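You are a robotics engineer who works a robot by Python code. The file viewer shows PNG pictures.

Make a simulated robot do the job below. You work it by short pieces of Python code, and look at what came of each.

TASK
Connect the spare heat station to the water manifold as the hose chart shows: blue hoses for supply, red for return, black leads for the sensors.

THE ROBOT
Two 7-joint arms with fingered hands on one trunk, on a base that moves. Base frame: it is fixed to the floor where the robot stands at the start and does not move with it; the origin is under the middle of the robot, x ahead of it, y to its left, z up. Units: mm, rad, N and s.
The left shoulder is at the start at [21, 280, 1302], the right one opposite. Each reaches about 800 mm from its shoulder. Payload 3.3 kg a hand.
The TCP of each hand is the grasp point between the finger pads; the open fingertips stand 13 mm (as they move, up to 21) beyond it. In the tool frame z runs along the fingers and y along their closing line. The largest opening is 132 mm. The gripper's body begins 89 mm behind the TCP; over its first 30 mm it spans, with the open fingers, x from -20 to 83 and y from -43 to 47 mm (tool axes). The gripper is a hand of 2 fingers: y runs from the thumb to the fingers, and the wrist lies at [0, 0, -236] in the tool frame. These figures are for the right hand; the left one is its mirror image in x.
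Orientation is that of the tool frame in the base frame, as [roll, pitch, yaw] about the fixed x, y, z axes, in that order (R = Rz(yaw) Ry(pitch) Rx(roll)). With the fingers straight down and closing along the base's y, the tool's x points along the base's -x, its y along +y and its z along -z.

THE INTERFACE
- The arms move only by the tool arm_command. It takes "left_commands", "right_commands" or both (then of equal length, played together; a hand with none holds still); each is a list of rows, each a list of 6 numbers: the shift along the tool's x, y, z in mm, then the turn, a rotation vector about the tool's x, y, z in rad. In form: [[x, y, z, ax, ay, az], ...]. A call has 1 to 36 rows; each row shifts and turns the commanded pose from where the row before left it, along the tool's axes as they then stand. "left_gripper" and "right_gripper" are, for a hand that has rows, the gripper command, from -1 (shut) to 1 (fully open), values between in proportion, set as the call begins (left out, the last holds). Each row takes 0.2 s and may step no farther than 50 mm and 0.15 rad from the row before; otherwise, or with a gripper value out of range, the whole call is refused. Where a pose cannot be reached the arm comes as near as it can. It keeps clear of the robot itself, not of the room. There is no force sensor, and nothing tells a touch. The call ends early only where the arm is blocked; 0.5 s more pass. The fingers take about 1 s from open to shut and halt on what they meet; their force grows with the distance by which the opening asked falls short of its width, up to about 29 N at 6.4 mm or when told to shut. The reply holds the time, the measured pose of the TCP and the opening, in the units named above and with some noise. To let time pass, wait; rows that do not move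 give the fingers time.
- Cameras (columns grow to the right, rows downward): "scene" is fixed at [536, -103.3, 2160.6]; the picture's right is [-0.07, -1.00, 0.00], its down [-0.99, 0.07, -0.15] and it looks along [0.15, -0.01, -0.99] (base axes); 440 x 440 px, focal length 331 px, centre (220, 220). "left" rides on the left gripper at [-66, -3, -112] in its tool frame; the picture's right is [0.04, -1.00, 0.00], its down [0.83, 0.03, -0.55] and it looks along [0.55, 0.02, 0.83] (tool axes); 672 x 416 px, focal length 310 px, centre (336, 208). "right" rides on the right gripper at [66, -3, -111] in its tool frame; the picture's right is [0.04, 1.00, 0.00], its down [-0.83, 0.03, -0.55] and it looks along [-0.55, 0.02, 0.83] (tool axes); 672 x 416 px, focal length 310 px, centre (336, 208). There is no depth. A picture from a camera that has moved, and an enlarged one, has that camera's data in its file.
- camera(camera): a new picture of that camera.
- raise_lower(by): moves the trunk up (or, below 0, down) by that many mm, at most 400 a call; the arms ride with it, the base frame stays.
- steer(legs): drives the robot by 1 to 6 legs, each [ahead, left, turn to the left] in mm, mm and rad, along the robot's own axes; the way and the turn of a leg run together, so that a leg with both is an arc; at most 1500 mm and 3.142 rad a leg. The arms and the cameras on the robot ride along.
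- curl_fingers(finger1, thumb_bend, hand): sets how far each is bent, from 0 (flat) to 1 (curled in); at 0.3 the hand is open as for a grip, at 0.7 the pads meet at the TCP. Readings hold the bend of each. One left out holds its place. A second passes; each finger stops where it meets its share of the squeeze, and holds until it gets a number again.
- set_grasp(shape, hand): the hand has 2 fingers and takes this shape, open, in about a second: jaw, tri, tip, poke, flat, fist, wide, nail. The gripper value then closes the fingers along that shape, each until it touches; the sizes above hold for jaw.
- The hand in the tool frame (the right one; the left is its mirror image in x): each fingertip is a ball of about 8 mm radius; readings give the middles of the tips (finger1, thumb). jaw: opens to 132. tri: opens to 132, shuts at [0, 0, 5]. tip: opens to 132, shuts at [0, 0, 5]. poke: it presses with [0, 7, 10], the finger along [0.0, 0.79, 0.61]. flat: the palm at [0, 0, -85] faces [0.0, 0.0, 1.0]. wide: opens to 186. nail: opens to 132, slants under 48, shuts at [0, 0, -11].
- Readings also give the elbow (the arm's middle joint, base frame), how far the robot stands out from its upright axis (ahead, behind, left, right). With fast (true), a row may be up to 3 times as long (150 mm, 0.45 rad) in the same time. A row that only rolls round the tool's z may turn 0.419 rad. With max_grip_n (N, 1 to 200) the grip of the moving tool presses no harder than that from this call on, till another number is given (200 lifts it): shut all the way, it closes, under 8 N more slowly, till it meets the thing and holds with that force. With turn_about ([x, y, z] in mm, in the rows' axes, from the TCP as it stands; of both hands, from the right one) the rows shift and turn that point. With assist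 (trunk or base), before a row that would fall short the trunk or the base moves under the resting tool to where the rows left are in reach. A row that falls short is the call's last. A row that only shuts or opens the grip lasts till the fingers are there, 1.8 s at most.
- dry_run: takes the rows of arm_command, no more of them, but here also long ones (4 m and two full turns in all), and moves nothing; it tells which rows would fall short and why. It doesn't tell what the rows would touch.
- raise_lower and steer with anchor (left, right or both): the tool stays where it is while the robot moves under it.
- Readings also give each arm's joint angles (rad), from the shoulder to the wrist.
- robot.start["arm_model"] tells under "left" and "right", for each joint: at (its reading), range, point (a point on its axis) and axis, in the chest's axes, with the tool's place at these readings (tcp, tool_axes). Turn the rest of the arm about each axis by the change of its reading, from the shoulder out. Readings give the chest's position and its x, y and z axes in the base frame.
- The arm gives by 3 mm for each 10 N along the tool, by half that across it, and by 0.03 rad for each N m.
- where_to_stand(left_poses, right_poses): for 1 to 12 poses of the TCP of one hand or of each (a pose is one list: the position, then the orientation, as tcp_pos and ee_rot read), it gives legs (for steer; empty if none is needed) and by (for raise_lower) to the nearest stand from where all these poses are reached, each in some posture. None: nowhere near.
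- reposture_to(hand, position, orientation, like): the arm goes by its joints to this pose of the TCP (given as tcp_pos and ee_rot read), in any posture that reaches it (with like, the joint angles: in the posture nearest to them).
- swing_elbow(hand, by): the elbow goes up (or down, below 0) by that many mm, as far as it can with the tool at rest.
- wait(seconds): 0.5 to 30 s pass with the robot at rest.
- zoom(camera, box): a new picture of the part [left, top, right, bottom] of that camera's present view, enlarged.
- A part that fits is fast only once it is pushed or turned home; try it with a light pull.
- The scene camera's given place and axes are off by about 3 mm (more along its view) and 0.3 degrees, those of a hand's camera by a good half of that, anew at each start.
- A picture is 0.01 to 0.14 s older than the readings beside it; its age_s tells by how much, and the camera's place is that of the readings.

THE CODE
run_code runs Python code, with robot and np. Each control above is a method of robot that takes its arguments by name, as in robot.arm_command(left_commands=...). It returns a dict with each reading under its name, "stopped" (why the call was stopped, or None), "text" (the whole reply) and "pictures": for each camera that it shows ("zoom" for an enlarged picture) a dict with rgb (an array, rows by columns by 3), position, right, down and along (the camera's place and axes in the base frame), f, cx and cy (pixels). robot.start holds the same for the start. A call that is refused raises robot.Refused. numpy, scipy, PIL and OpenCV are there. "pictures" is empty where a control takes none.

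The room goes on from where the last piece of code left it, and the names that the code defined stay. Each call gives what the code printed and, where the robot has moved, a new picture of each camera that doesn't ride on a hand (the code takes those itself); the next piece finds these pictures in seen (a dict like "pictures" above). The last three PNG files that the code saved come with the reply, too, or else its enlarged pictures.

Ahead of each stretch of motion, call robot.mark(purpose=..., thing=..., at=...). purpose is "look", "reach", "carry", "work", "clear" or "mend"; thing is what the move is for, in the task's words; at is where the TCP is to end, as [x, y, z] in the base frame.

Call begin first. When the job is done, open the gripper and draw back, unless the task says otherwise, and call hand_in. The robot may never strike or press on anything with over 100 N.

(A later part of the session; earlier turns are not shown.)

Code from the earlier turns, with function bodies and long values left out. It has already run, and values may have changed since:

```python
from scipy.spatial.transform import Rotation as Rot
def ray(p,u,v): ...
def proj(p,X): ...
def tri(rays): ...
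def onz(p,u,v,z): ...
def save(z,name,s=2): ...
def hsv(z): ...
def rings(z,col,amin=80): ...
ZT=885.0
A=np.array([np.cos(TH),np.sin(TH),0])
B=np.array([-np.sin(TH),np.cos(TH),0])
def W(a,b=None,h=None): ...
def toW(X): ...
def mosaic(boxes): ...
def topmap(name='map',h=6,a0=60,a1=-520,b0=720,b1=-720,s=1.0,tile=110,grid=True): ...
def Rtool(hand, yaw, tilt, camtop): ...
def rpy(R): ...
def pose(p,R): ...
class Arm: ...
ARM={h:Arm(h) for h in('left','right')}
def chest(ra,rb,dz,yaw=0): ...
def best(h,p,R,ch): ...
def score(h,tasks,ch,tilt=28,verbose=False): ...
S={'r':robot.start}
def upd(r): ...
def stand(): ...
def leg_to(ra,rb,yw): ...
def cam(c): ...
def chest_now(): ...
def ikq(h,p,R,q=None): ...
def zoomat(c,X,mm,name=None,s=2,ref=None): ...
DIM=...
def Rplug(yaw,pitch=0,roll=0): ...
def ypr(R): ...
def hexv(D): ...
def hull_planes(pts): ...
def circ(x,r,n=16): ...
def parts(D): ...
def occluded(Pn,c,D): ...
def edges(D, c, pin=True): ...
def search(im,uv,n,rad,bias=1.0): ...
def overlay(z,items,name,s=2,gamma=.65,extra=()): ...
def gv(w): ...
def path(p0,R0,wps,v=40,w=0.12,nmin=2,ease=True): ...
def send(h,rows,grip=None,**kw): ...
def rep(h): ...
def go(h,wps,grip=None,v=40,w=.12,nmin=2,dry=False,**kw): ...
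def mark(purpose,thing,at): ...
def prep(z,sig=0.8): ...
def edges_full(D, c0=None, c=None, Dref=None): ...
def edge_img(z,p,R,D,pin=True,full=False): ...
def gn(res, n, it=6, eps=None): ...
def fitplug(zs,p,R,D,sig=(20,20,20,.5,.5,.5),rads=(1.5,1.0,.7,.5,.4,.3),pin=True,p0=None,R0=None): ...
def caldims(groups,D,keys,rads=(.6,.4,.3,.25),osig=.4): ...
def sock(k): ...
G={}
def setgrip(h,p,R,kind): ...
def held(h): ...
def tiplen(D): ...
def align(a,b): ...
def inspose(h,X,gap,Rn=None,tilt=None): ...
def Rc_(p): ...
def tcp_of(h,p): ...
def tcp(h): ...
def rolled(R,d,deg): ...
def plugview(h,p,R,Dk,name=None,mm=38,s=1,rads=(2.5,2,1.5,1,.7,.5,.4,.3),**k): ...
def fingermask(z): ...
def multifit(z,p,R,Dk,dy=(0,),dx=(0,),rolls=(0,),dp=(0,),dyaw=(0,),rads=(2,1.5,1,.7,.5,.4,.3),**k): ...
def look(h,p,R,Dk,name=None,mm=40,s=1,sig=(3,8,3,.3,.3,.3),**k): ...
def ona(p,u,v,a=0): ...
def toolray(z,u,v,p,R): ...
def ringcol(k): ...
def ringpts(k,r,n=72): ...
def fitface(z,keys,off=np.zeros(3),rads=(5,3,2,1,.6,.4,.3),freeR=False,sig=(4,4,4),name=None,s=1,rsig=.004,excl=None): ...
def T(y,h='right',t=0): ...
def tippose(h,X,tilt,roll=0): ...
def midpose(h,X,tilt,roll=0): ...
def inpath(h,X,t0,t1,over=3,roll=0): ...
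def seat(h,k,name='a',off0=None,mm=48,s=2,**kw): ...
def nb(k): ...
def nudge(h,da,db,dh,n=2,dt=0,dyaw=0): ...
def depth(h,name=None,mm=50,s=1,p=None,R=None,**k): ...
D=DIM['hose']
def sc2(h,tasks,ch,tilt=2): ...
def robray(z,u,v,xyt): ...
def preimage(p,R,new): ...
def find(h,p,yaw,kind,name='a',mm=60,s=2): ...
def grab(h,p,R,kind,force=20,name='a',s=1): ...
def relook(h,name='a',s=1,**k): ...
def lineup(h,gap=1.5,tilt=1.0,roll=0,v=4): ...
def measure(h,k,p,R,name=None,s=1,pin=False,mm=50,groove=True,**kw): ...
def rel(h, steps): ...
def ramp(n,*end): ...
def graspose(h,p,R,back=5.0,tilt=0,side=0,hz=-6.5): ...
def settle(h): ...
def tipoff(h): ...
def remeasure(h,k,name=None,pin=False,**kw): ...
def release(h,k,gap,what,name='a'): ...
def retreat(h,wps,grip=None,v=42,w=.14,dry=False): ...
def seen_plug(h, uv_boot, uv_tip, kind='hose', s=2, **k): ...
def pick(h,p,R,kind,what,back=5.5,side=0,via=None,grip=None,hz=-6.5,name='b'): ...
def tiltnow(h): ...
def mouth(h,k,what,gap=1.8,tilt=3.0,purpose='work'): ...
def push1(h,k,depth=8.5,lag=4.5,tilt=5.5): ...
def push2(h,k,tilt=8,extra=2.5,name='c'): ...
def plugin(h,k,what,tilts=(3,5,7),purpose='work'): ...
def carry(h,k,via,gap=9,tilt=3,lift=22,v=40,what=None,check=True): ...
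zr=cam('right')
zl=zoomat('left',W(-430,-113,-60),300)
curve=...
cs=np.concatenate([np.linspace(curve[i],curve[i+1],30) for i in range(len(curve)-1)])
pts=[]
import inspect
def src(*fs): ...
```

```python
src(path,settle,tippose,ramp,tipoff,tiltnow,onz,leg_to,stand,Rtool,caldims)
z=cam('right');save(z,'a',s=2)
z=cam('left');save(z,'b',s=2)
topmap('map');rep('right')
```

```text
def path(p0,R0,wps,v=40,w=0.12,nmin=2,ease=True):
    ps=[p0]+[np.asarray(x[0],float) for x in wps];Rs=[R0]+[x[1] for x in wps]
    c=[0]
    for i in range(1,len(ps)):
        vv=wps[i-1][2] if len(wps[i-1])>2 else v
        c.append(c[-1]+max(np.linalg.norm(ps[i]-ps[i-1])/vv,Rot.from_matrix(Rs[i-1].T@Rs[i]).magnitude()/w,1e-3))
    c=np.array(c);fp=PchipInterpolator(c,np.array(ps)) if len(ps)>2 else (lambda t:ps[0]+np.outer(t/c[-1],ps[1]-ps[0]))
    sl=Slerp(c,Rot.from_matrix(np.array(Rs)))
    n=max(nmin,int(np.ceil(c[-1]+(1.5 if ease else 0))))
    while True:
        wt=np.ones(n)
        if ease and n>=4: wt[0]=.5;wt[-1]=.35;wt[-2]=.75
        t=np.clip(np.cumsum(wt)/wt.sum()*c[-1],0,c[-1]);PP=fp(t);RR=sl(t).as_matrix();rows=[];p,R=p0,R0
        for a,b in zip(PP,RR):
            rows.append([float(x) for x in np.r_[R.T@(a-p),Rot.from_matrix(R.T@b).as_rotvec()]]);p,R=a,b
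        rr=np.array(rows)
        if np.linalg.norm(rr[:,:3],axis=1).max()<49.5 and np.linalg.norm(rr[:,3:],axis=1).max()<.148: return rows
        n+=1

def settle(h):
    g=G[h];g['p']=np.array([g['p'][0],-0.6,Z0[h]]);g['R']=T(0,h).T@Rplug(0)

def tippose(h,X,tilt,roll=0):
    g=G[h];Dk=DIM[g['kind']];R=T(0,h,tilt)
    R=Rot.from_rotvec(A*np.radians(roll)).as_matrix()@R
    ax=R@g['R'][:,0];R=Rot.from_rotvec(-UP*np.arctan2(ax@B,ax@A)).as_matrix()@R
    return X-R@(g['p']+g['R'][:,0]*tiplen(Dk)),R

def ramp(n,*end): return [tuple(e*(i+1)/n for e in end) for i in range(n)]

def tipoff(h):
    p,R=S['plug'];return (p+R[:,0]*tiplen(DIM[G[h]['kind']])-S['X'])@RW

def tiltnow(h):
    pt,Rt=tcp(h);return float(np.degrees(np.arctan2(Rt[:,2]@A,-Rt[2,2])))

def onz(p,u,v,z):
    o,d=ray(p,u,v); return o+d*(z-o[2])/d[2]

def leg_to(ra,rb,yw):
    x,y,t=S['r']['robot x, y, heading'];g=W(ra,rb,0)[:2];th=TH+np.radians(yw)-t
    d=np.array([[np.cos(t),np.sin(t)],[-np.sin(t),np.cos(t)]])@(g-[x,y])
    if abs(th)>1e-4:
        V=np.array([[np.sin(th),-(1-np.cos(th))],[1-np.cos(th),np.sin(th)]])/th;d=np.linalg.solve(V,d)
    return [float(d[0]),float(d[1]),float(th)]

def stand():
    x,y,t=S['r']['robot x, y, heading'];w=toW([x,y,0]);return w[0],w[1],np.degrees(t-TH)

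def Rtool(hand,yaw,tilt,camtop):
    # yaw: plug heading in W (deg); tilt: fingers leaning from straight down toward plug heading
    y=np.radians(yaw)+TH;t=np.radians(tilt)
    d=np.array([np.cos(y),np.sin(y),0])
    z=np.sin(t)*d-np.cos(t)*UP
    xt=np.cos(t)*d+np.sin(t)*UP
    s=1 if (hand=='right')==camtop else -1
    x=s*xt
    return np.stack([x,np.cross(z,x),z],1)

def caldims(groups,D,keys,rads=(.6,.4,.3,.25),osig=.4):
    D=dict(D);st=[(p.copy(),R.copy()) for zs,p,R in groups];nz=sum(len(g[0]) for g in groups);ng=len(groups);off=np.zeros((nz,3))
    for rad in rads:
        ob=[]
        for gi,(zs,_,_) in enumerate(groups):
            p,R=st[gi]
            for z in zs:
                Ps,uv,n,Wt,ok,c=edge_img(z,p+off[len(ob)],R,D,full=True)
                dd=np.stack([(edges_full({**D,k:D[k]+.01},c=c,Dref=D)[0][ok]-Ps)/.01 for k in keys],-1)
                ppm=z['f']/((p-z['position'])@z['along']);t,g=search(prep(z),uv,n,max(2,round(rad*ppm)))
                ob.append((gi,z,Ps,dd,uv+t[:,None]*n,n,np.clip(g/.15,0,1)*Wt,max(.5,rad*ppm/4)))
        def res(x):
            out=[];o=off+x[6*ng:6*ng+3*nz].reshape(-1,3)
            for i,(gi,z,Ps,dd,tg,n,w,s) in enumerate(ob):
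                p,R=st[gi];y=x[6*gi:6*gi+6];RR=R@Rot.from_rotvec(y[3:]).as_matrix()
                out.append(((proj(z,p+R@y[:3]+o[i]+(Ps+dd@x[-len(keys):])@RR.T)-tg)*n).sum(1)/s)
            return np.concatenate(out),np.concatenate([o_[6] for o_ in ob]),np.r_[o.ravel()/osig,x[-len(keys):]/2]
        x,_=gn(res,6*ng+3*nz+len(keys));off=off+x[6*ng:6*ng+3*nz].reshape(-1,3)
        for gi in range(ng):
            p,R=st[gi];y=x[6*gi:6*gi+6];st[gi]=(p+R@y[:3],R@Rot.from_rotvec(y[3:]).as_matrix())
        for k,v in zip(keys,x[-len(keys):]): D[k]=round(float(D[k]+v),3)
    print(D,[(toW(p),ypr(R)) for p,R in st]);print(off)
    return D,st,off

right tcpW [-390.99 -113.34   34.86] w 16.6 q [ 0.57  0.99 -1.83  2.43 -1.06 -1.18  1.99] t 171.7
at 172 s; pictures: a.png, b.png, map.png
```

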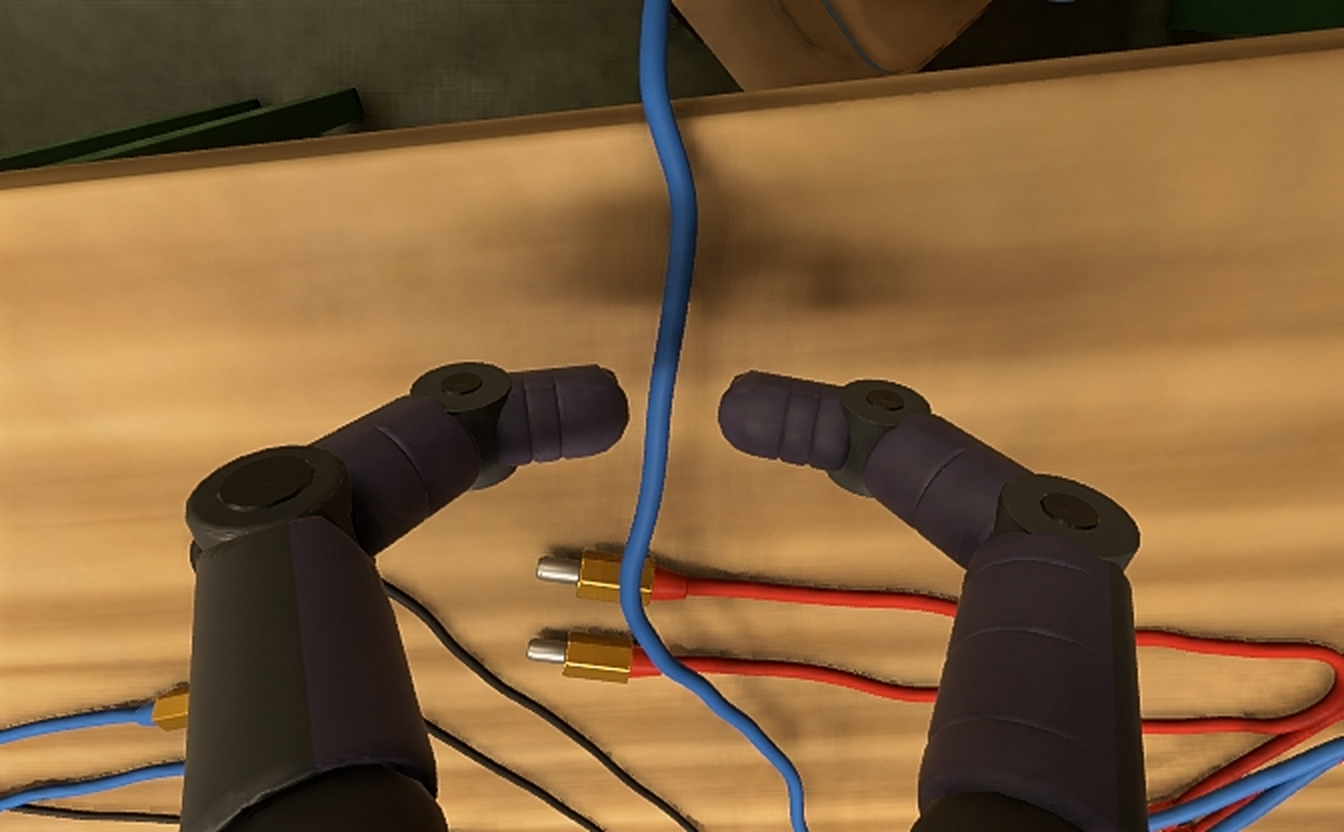

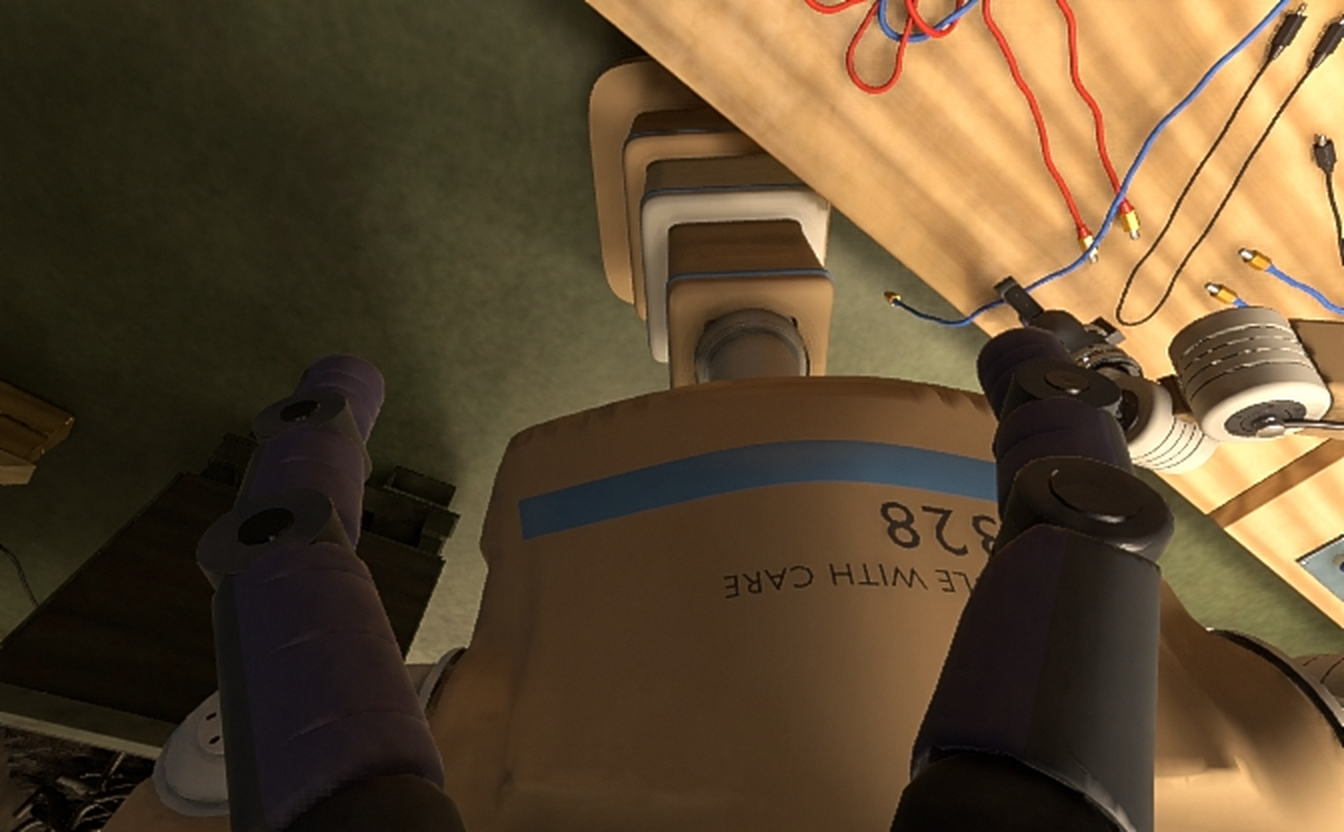

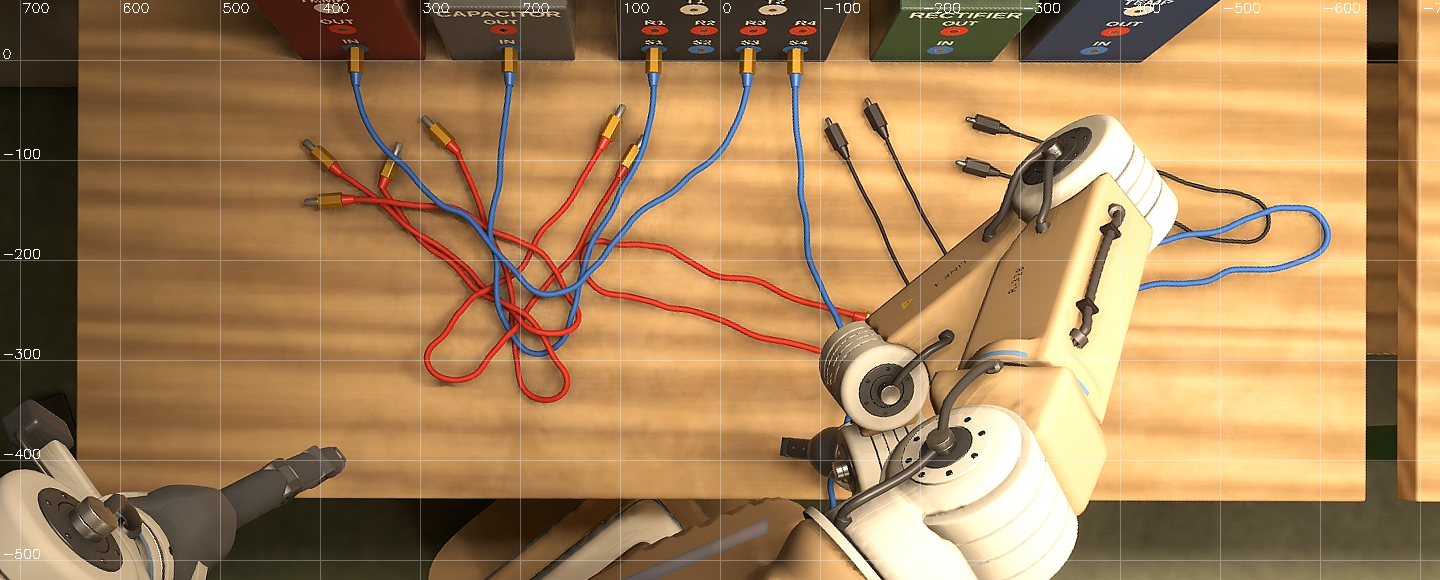

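```python
h='right'
pg=W(-394,-114,10.5);Rg=T(-13)
wp=[(pg,Rg,10),(W(-350,-122,50),T(-5),25),(W(-270,-150,150),T(30),30),(W(-190,-190,232),T(85),30),(W(-205,-165,170),T(105),30),(W(-240,-100,85),T(113),30),(W(-265,-55,28),T(115),25)]
go(h,wp,v=35,w=.14,dry=True)
z=cam('left');
for n,uv in dict(K1a=(1290,35),K1b=(1335,40),K2=(1325,155),B4a=(1255,260),B4b=(1222,293),free=(1262,185),D1=(1090,245),D2=(1128,220),K1loop=(1130,322),K1r=(1228,180)).items():
    print(n,toW(onz(z,uv[0]/2,uv[1]/2,ZT+3)))
```

```text
27 right hand would fall short: row 7, 8, 9, 10, 11, 12, 13, 14, 15, 16 (row 7: joint 4 at its end (1 is at the shoulder); short by 24.0 mm and 0.105 rad; another posture of the arm reaches the last pose; with assist the robot looks for a place from which the rows are in reach)
right fingertips at the last pose, as now bent (base frame): [[678.0, -229.0, 921.0], [705.0, -210.0, 922.0]]
K1a [ -76.01 -120.08    3.  ]
K1b [ -53.6  -157.93    3.  ]
K2 [-106.1  -256.23    3.  ]
B4a [-203.33 -309.27    3.  ]
B4b [-245.29 -317.9     3.  ]
free [-158.26 -234.14    3.  ]
D1 [-300.76 -145.34    3.  ]
D2 [-260.68 -154.2     3.  ]
K1loop [-327.94 -265.7     3.  ]
K1r [-176.36 -200.51    3.  ]
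at 172 s; pictures: scene
```

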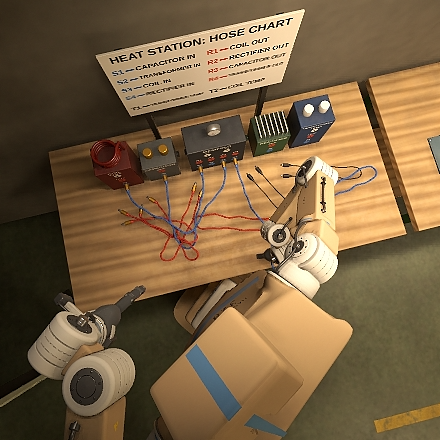

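```python
def lean(R,da=0,db=0): return Rot.from_rotvec(B*np.radians(da)-A*np.radians(db)).as_matrix()@R
wp=[(pg,Rg,10),(W(-345,-124,45),lean(T(-5),10),25),(W(-265,-150,140),lean(T(30),22),30),(W(-190,-180,222),lean(T(82),20),30),(W(-198,-160,165),lean(T(102),12),30),(W(-230,-100,85),lean(T(113),6),30),(W(-258,-50,28),T(115),25)]
r=go(h,wp,v=35,w=.14,dry=True)
```

```text
27 every row is in reach
right fingertips at the last pose, as now bent (base frame): [[684.0, -223.0, 921.0], [711.0, -204.0, 922.0]]
at 172 s; pictures: scene
```

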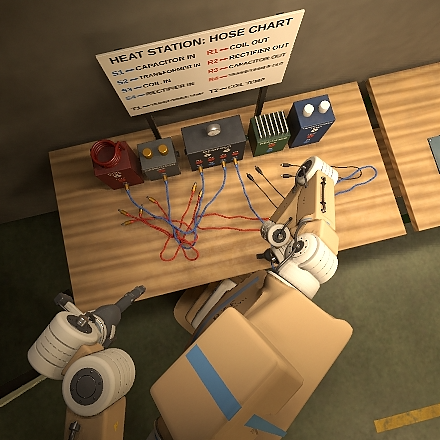

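```python
mark('mend','third blue hose',pg)
go(h,[(pg,Rg,10)])
send(h,[[0]*6],grip=0,max_grip_n=12);rep(h)
save(cam('right'),'a',s=1.5)
```

```text
rows 4 err [-0.95 -0.1  -0.13] [-0.07  0.21 -0.08]
right tcpW [-394.95 -114.1    10.37] w 16.6 q [ 0.41  1.08 -1.78  2.33 -0.6  -1.15  1.56] t 173.0
right tcpW [-394.94 -113.66   10.73] w 0.2 q [ 0.41  1.08 -1.78  2.33 -0.6  -1.15  1.55] t 174.3
at 175 s; pictures: scene, a.png
```

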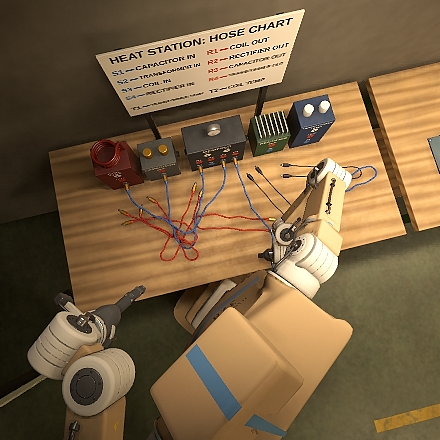

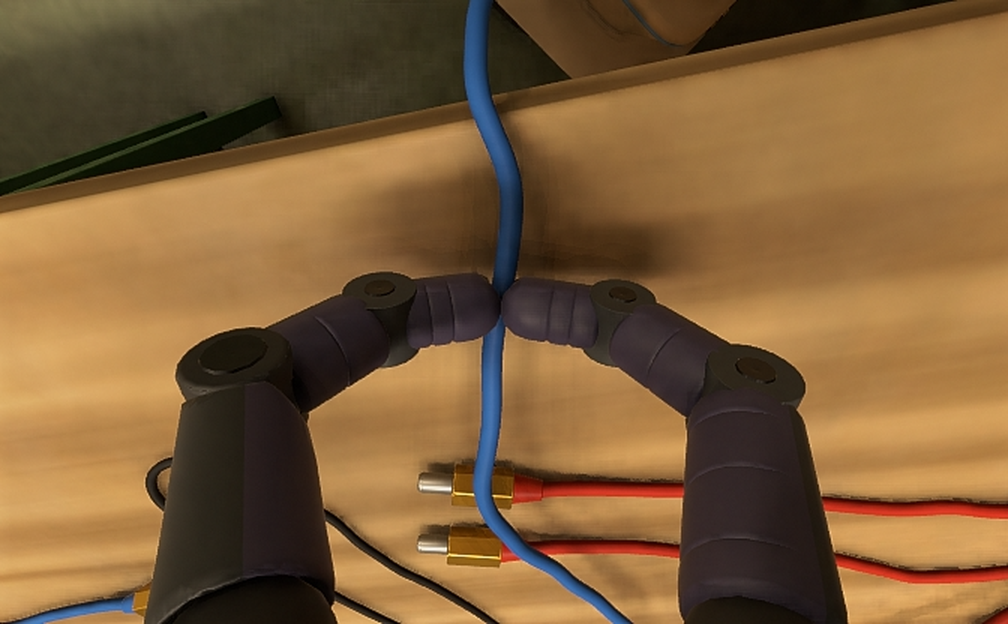

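```python
pt,Rt=tcp(h)
z=zoomat('right',pt,50,'a',s=1.5)
z=zoomat('left',pt,90,'b',s=1.5)
print(S['r']['right_fingertips'],S['r']['right_bend'])
```

```text
[[-0.3, 6.4, -9.6], [-0.1, -10.3, -10.2]] [0.75, 0.6]
at 176 s; pictures: a.png, b.png
```

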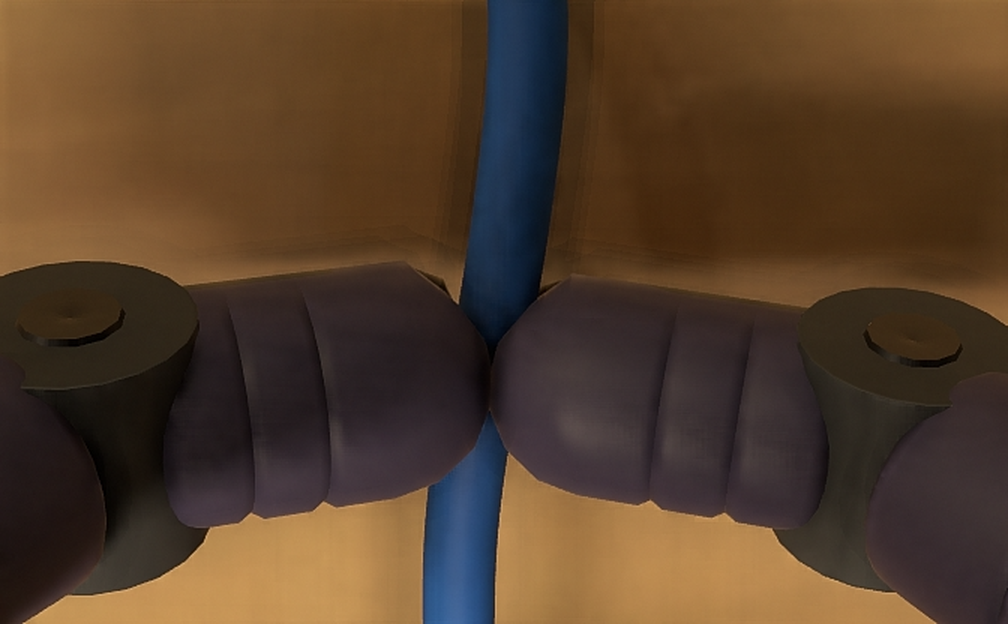

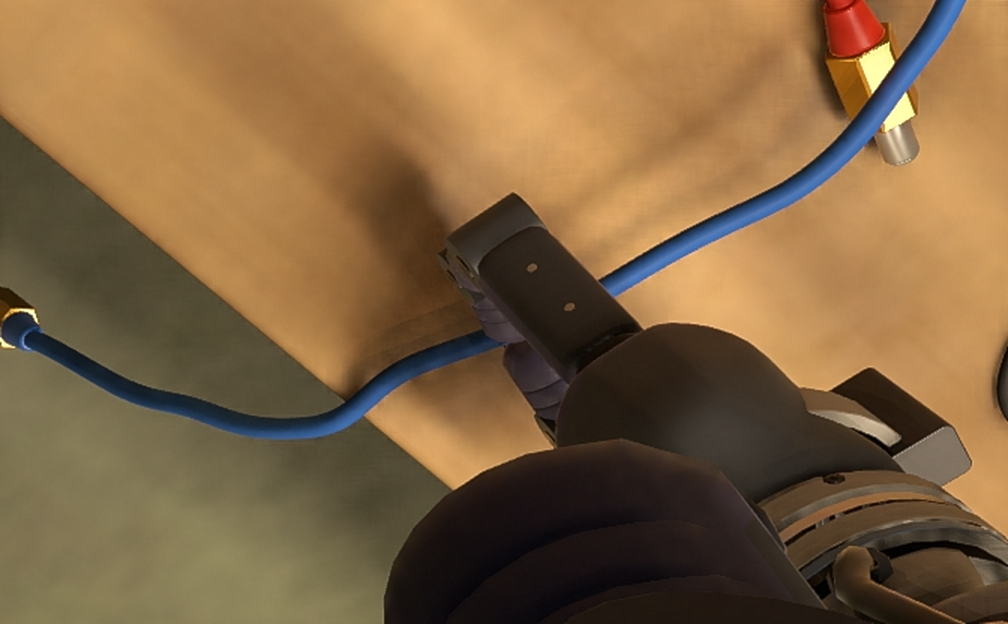

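```python
zr=zoomat('right',pt,130);zl=zoomat('left',pt,90)
def bluepts(z):
    im=z['rgb'].astype(float);m=(im[...,2]>im[...,0]*1.6+8)&(im[...,2]>im[...,1]*1.15)
    return m
mr,ml=bluepts(zr),bluepts(zl)
# centre line in the right picture, row by row
from scipy import ndimage
dl=ndimage.distance_transform_edt(ml)
for v in range(10,410,20):
    us=np.nonzero(mr[v])[0];us=us[np.abs(us-336)<90]
    if len(us)<8: continue
    u=us.mean()+.5;o,d=ray(zr,u,v+.5);ts=np.arange(70,220,.25);X=o+ts[:,None]*d/np.linalg.norm(d);uv=proj(zl,X)
    ok=(uv[:,0]>0)&(uv[:,0]<671)&(uv[:,1]>0)&(uv[:,1]<415)
    val=np.zeros(len(ts));val[ok]=dl[uv[ok,1].astype(int),uv[ok,0].astype(int)]
    if val.max()>3:
        i=np.nonzero(val>val.max()*.7)[0];Xm=X[i].mean(0);print(v,len(us),toW(Xm),Rt.T@(Xm-pt),'dia',round(len(us)*((Xm-zr['position'])@zr['along'])/zr['f'],1))
```

```text
10 20 [-448.36 -110.63   -6.61] [52.64 -9.25 17.57] dia 5.5
30 21 [-443.88 -110.99   -2.35] [48.22 -8.59 13.28] dia 5.8
50 22 [-439.18 -110.33    1.19] [43.81 -6.89  9.73] dia 6.0
70 22 [-434.14 -109.08    3.45] [39.18 -4.53  7.45] dia 6.0
90 21 [-429.09 -107.67    6.09] [34.59 -2.01  4.79] dia 5.8
110 19 [-423.92 -106.95    8.03] [29.73 -0.15  2.82] dia 5.3
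130 18 [-418.91 -107.18   10.24] [24.81  0.76  0.6 ] dia 5.1
150 19 [-413.93 -108.26   12.35] [19.72  0.84 -1.53] dia 5.4
170 18 [-409.08 -109.89   14.72] [14.63  0.34 -3.93] dia 5.1
190 18 [-403.96 -111.44   16.82] [ 9.31 -0.01 -6.05] dia 5.2
290 16 [-372.72 -121.56   23.09] [-23.38  -2.8  -12.45] dia 5.1
310 16 [-365.06 -123.12   24.05] [-31.2   -2.59 -13.44] dia 5.2
330 15 [-357.08 -124.91   25.13] [-39.37  -2.53 -14.55] dia 5.0
350 15 [-348.42 -127.74   25.91] [-48.44  -3.33 -15.37] dia 5.2
370 16 [-339.53 -130.86   26.97] [-57.8   -4.35 -16.47] dia 5.7
390 14 [-329.84 -133.29   28.04] [-67.79  -4.53 -17.57] dia 5.1
at 176 s; pictures: 903_zoom.png, 905_zoom.png
```

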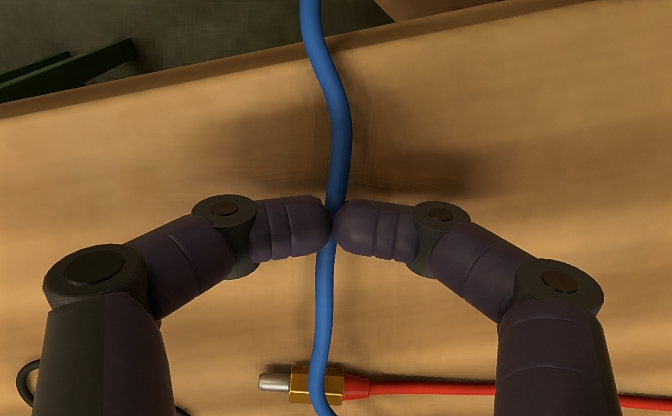

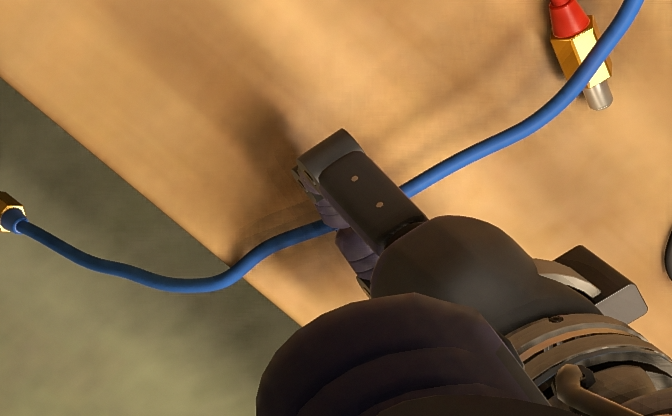

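```python
mark('mend','third blue hose',wp[3][0])
go(h,wp[1:4],v=35,w=.14)
save(cam('right'),'a',s=1.5);save(cam('left'),'b',s=2)
```

```text
rows 16 err [ 1.04 -0.2   0.77] [-0.04 -0.18 -0.21]
right tcpW [-189.14 -180.1   222.75] w 0.2 q [-0.12  1.9  -0.25  2.05 -1.24  0.43 -0.31] t 180.2
at 182 s; pictures: scene, a.png, b.png
```

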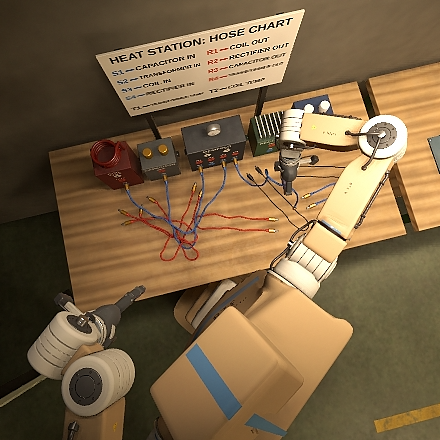

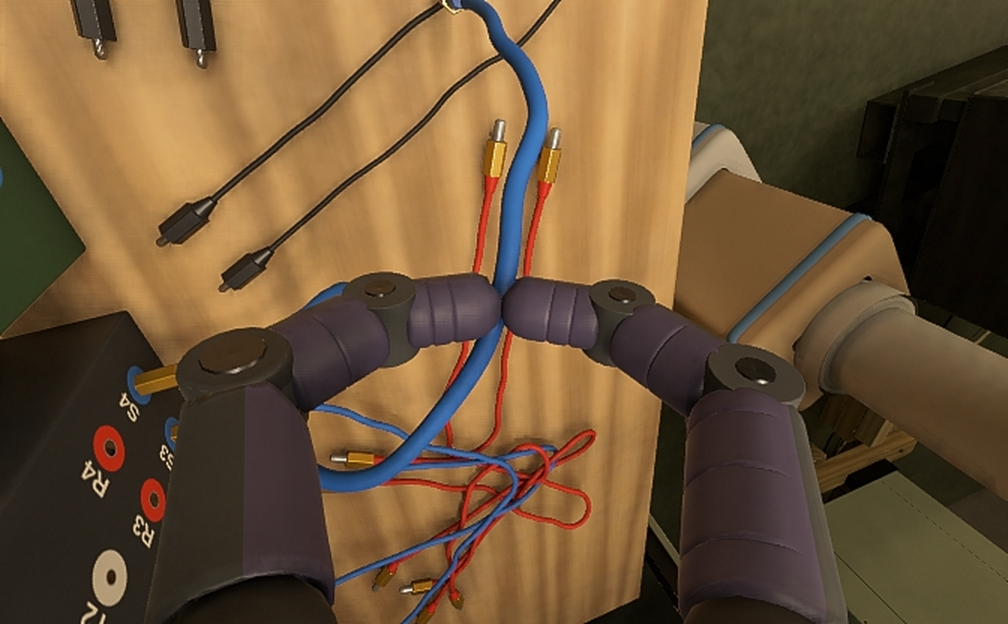

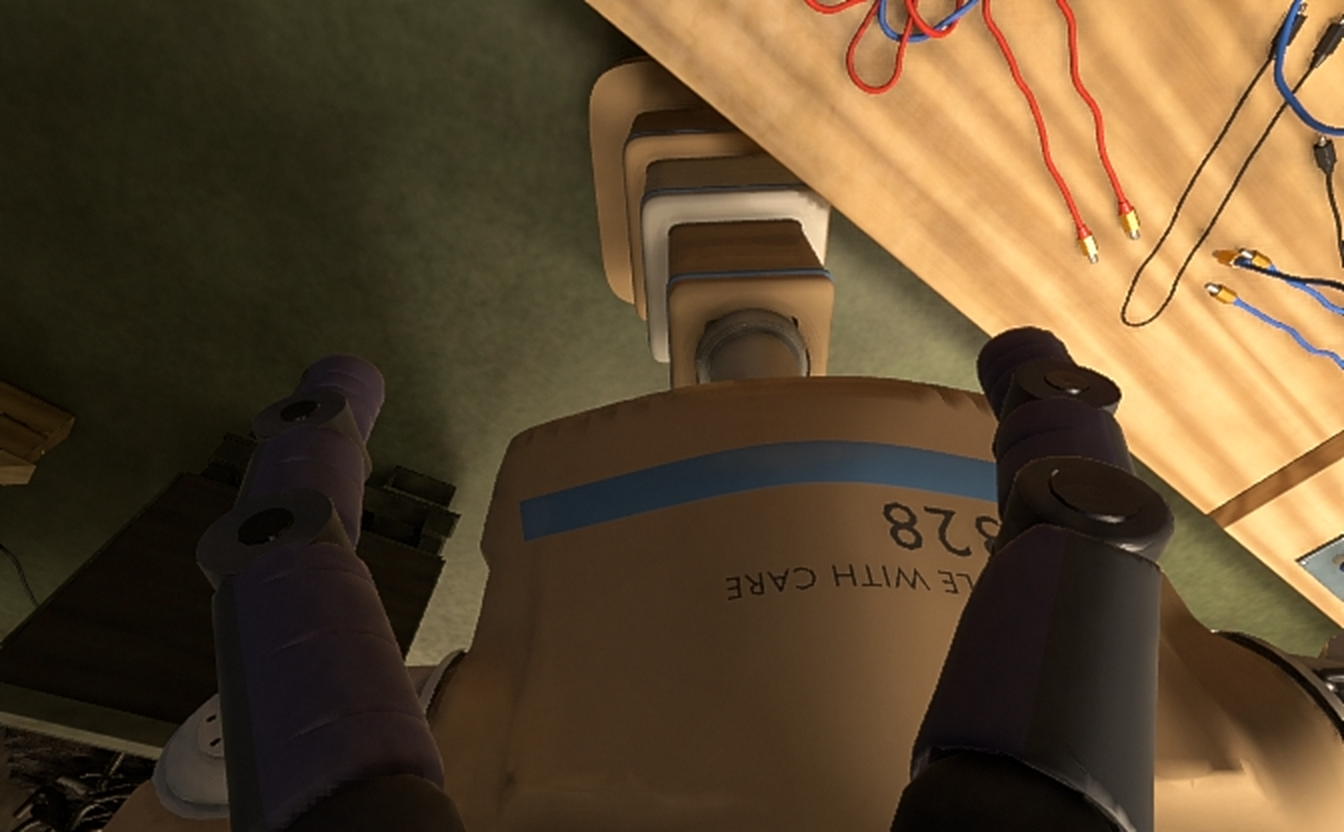

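```python
zr=cam('right');zl=cam('left')
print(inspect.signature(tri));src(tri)
o1,d1=ray(zr,452/1.5,3/1.5);o2,d2=ray(zl,1246/2,257/2)
t=np.linalg.lstsq(np.c_[d1,-d2],o2-o1,rcond=None)[0];Xp=(o1+d1*t[0]+o2+d2*t[1])/2;print(toW(Xp),np.linalg.norm(o1+d1*t[0]-o2-d2*t[1]))
z=zoomat('left',Xp,140,'a',s=1.5)
```

```text
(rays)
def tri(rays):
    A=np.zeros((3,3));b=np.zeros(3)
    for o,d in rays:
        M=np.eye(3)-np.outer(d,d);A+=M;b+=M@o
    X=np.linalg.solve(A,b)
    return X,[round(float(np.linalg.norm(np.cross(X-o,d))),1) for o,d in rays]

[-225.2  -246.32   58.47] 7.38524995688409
at 187 s; pictures: a.png
```

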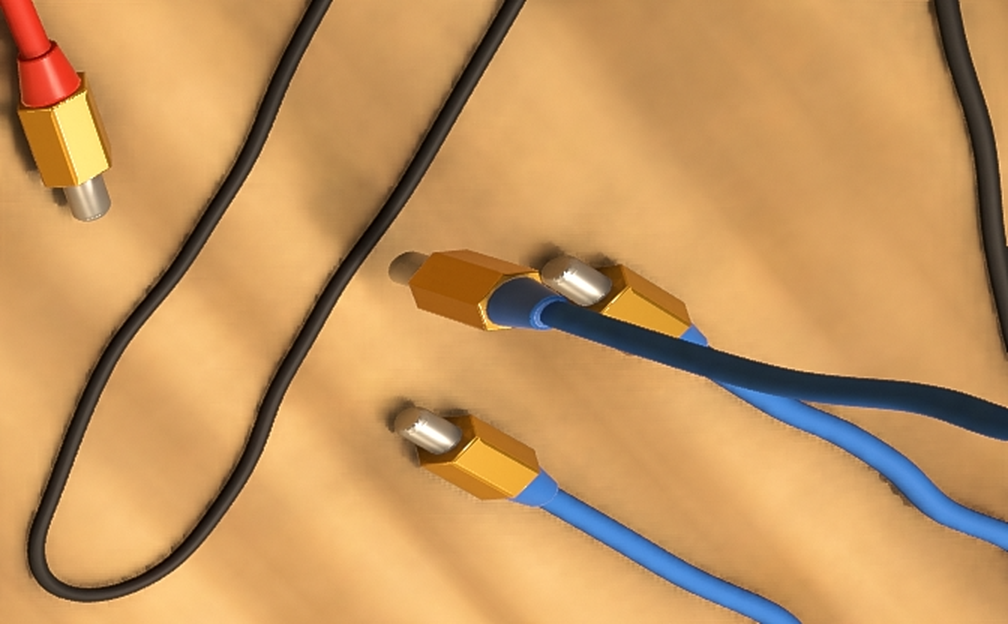

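```python
w1=[(W(-140,-200,207),lean(T(92),12),25)]
mark('mend','third blue hose',W(-225,-50,28))
go(h,w1,v=25,w=.1)
save(cam('right'),'b',s=1.5);z=zoomat('left',W(-170,-260,30),190,'a',s=1.5)
z2=zoomat('scene',W(-170,-260,30),250,'c',s=2)
```

```text
rows 4 err [ 0.18 -0.2  -0.3 ] [-0.32 -0.03  0.21]
right tcpW [-139.82 -200.2   206.7 ] w 0.2 q [-0.13  1.9  -0.3   1.94 -1.16  0.33 -0.59] t 189.1
at 189 s; pictures: scene, b.png, a.png, c.png
```

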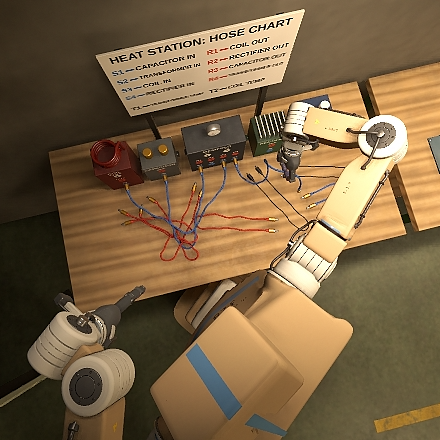

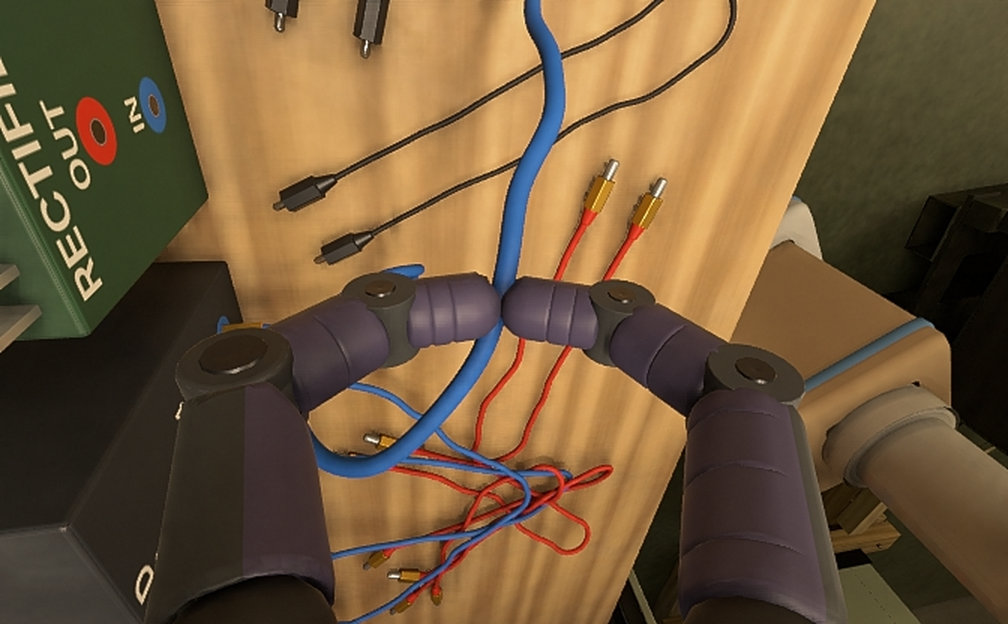

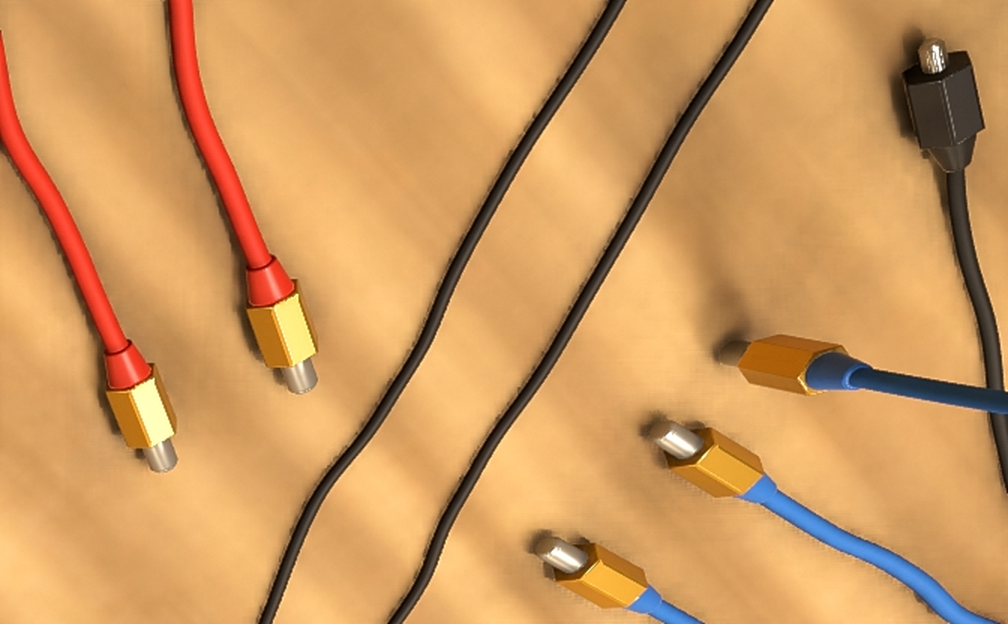

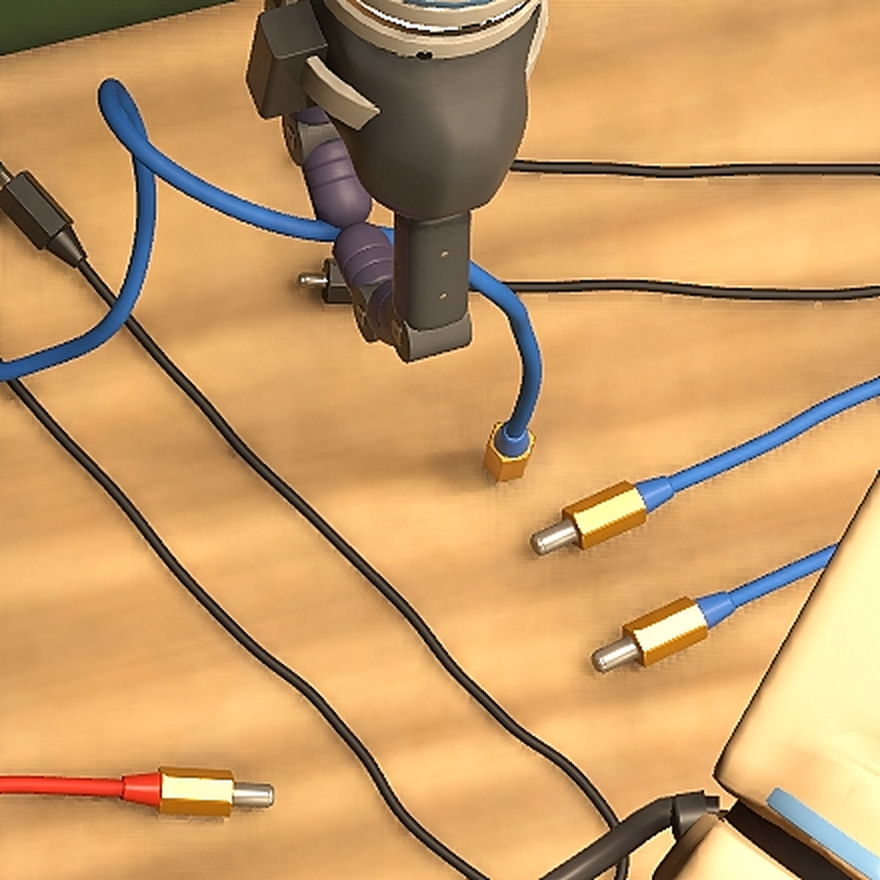

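```python
w2=[(W(-132,-165,197),lean(T(96),9),22),(W(-162,-105,146),lean(T(101),5),30),(W(-203,-62,80),T(106),30),(W(-225,-46,22),T(108),25)]
r=go(h,w2,v=30,w=.12,dry=True)
if 'every row' in r['text']:
    go(h,w2,v=30,w=.12)
    save(cam('right'),'b',s=1.5);z=zoomat('left',W(-170,-230,30),230,'a',s=1.5)
    topmap('map')
```

```text
12 right hand would fall short: row 9, 10, 11, 12 (row 9: joint 1, 2 at its end (1 is at the shoulder); short by 27.0 mm and 0.017 rad; another posture of the arm reaches the last pose; with assist the robot looks for a place from which the rows are in reach)
right fingertips at the last pose, as now bent (base frame): [[724.0, -206.0, 916.0], [738.0, -198.0, 916.0]]
at 189 s; pictures: scene
```

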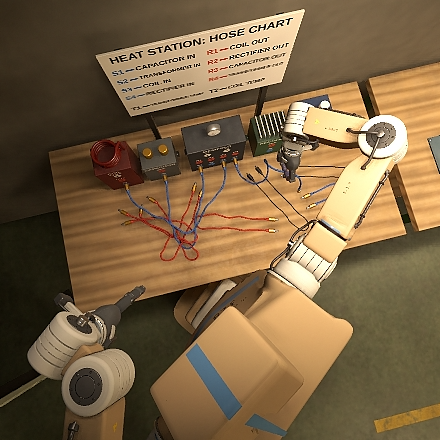

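```python
for l1,l2,l3,l4,y in [(12,12,6,0,0),(6,0,0,0,0),(9,5,0,0,-15),(12,12,12,12,0),(5,-5,-10,-10,0)]:
    w2=[(W(-132,-165,197),lean(T(96+y*.3),l1),22),(W(-162,-105,146),lean(T(101+y*.6),l2),30),(W(-203,-62,80),lean(T(106+y),l3),30),(W(-225,-46,22),lean(T(108+y),l4),25)]
    r=go(h,w2,v=30,w=.12,dry=True)
print(r.keys());print(S['r']['right_elbow'],toW(S['r']['right_elbow']))
```

```text
12 right hand would fall short: row 9, 10, 11, 12 (row 9: joint 1, 2 at its end (1 is at the shoulder); short by 24.0 mm and 0.035 rad; another posture of the arm reaches the last pose; with assist the robot looks for a place from which the rows are in reach)
right fingertips at the last pose, as now bent (base frame): [[723.0, -206.0, 916.0], [738.0, -198.0, 916.0]]
12 right hand would fall short: row 9, 10, 11, 12 (row 9: joint 1, 2 at its end (1 is at the shoulder); short by 28.0 mm and 0.017 rad; another posture of the arm reaches the last pose; with assist the robot looks for a place from which the rows are in reach)
right fingertips at the last pose, as now bent (base frame): [[724.0, -206.0, 916.0], [738.0, -198.0, 916.0]]
12 right hand would fall short: row 9, 10, 11, 12 (row 9: joint 1, 2 at its end (1 is at the shoulder); short by 27.0 mm and 0.017 rad; another posture of the arm reaches the last pose; with assist the robot looks for a place from which the rows are in reach)
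right fingertips at the last pose, as now bent (base frame): [[723.0, -204.0, 916.0], [739.0, -201.0, 916.0]]
12 right hand would fall short: row 9, 10, 11, 12 (row 9: joint 1, 2 at its end (1 is at the shoulder); short by 25.0 mm and 0.017 rad; another posture of the arm reaches the last pose; with assist the robot looks for a place from which the rows are in reach)
right fingertips at the last pose, as now bent (base frame): [[726.0, -205.0, 917.0], [739.0, -198.0, 914.0]]
12 right hand would fall short: row 8, 9, 10, 11, 12 (row 8: joint 1, 2 at its end (1 is at the shoulder); short by 16.0 mm and 0.017 rad; another posture of the arm reaches the last pose; with assist the robot looks for a place from which the rows are in reach)
right fingertips at the last pose, as now bent (base frame): [[722.0, -206.0, 915.0], [736.0, -199.0, 918.0]]
dict_keys(['stopped', 'text', 'right hand would fall short', 'right fingertips at the last pose, as now bent (base frame)', 'pictures'])
[777.7, -466.1, 1489.3] [-222.21 -313.48  604.3 ]
at 189 s; pictures: scene
```

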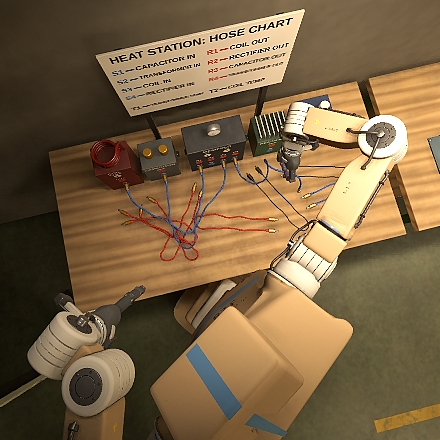

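```python
def chestnow():
    return np.array(S['r']['chest position']),np.array(S['r']['chest axes']).T
c,Rc=chestnow();q=np.array(S['r']['right_joint angles'])
o=ARM['right'].fk(q,jac=True);print([np.shape(x) for x in o]);print(toW(Rc@o[0]+c))
def selfmotion(h,q,sgn,n=40,st=.08):
    c,Rc=chestnow();a=ARM[h];o=a.fk(q,jac=True);p0,R0=o[0],o[1];prev=None;out=[]
    for i in range(n):
        o=a.fk(q,jac=True);J=[x for x in o if np.shape(x)==(6,7)][0];nv=np.linalg.svd(J)[2][-1]
        if prev is None: nv=nv*sgn
        elif nv@prev<0: nv=-nv
        prev=nv;q,e,m,ps=a.ik(p0,R0,q+nv*st,it=8,center=0)
        out.append((q.copy(),e,m,toW(Rc@ps[3]+c)))
    return out
for sg in(1,-1):
    print(sg)
    for q_,e,m,el in selfmotion('right',q,sg,n=36,st=.1)[::3]: print(q_,round(e,1),round(m,2),el.round())
```

```text
[(3,), (3, 3), (6, 7), (7, 3)]
[-141.55 -200.41  207.9 ]
1
[-0.16  1.95 -0.32  1.95 -1.09  0.35 -0.57] 0.0 0.38 [-221. -308.  612.]
[-0.27  2.08 -0.39  1.97 -0.87  0.4  -0.51] 0.0 0.48 [-216. -285.  641.]
[-0.36  2.22 -0.47  1.99 -0.64  0.44 -0.45] 0.0 0.35 [-210. -257.  664.]
[-0.46  2.34 -0.55  2.   -0.41  0.46 -0.39] 0.0 0.23 [-203. -225.  680.]
[-0.57  2.46 -0.64  2.01 -0.18  0.48 -0.32] 0.0 0.11 [-196. -191.  688.]
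[-0.67  2.56 -0.73  2.01  0.05  0.48 -0.25] 0.0 0.0 [-188. -156.  689.]
[-0.7   2.57 -0.75  2.01  0.11  0.48 -0.24] 7.6 0.0 [-185. -154.  685.]
[-0.7   2.57 -0.76  2.01  0.11  0.48 -0.24] 8.2 0.0 [-185. -154.  685.]
[-0.7   2.57 -0.76  2.01  0.11  0.48 -0.24] 8.2 0.0 [-185. -154.  685.]
[-0.7   2.57 -0.76  2.01  0.11  0.48 -0.24] 8.2 0.0 [-185. -154.  685.]
[-0.7   2.57 -0.76  2.01  0.11  0.48 -0.24] 8.2 0.0 [-185. -154.  685.]
[-0.7   2.57 -0.76  2.01  0.11  0.48 -0.24] 8.2 0.0 [-185. -154.  685.]
-1
[-0.09  1.85 -0.29  1.93 -1.24  0.31 -0.6 ] 0.0 0.23 [-223. -320.  590.]
[ 0.07  1.72 -0.29  1.9  -1.43  0.24 -0.64] 0.0 0.03 [-226. -331.  557.]
[ 0.13  1.69 -0.31  1.9  -1.47  0.22 -0.65] 4.8 0.0 [-226. -333.  550.]
[ 0.13  1.69 -0.31  1.9  -1.47  0.22 -0.65] 5.2 0.0 [-226. -333.  550.]
[ 0.13  1.69 -0.31  1.9  -1.47  0.22 -0.65] 5.2 0.0 [-226. -333.  550.]
[ 0.13  1.69 -0.31  1.9  -1.47  0.22 -0.65] 5.2 0.0 [-226. -333.  550.]
[ 0.13  1.69 -0.31  1.9  -1.47  0.22 -0.65] 5.2 0.0 [-226. -333.  550.]
[ 0.13  1.69 -0.31  1.9  -1.47  0.22 -0.65] 5.2 0.0 [-226. -333.  550.]
[ 0.13  1.69 -0.31  1.9  -1.47  0.22 -0.65] 5.2 0.0 [-226. -333.  550.]
[ 0.13  1.69 -0.31  1.9  -1.47  0.22 -0.65] 5.2 0.0 [-226. -333.  550.]
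[ 0.13  1.69 -0.31  1.9  -1.47  0.22 -0.65] 5.2 0.0 [-226. -333.  550.]
[ 0.13  1.69 -0.31  1.9  -1.47  0.22 -0.65] 5.2 0.0 [-226. -333.  550.]
at 189 s; pictures: none, as the robot has not moved
```

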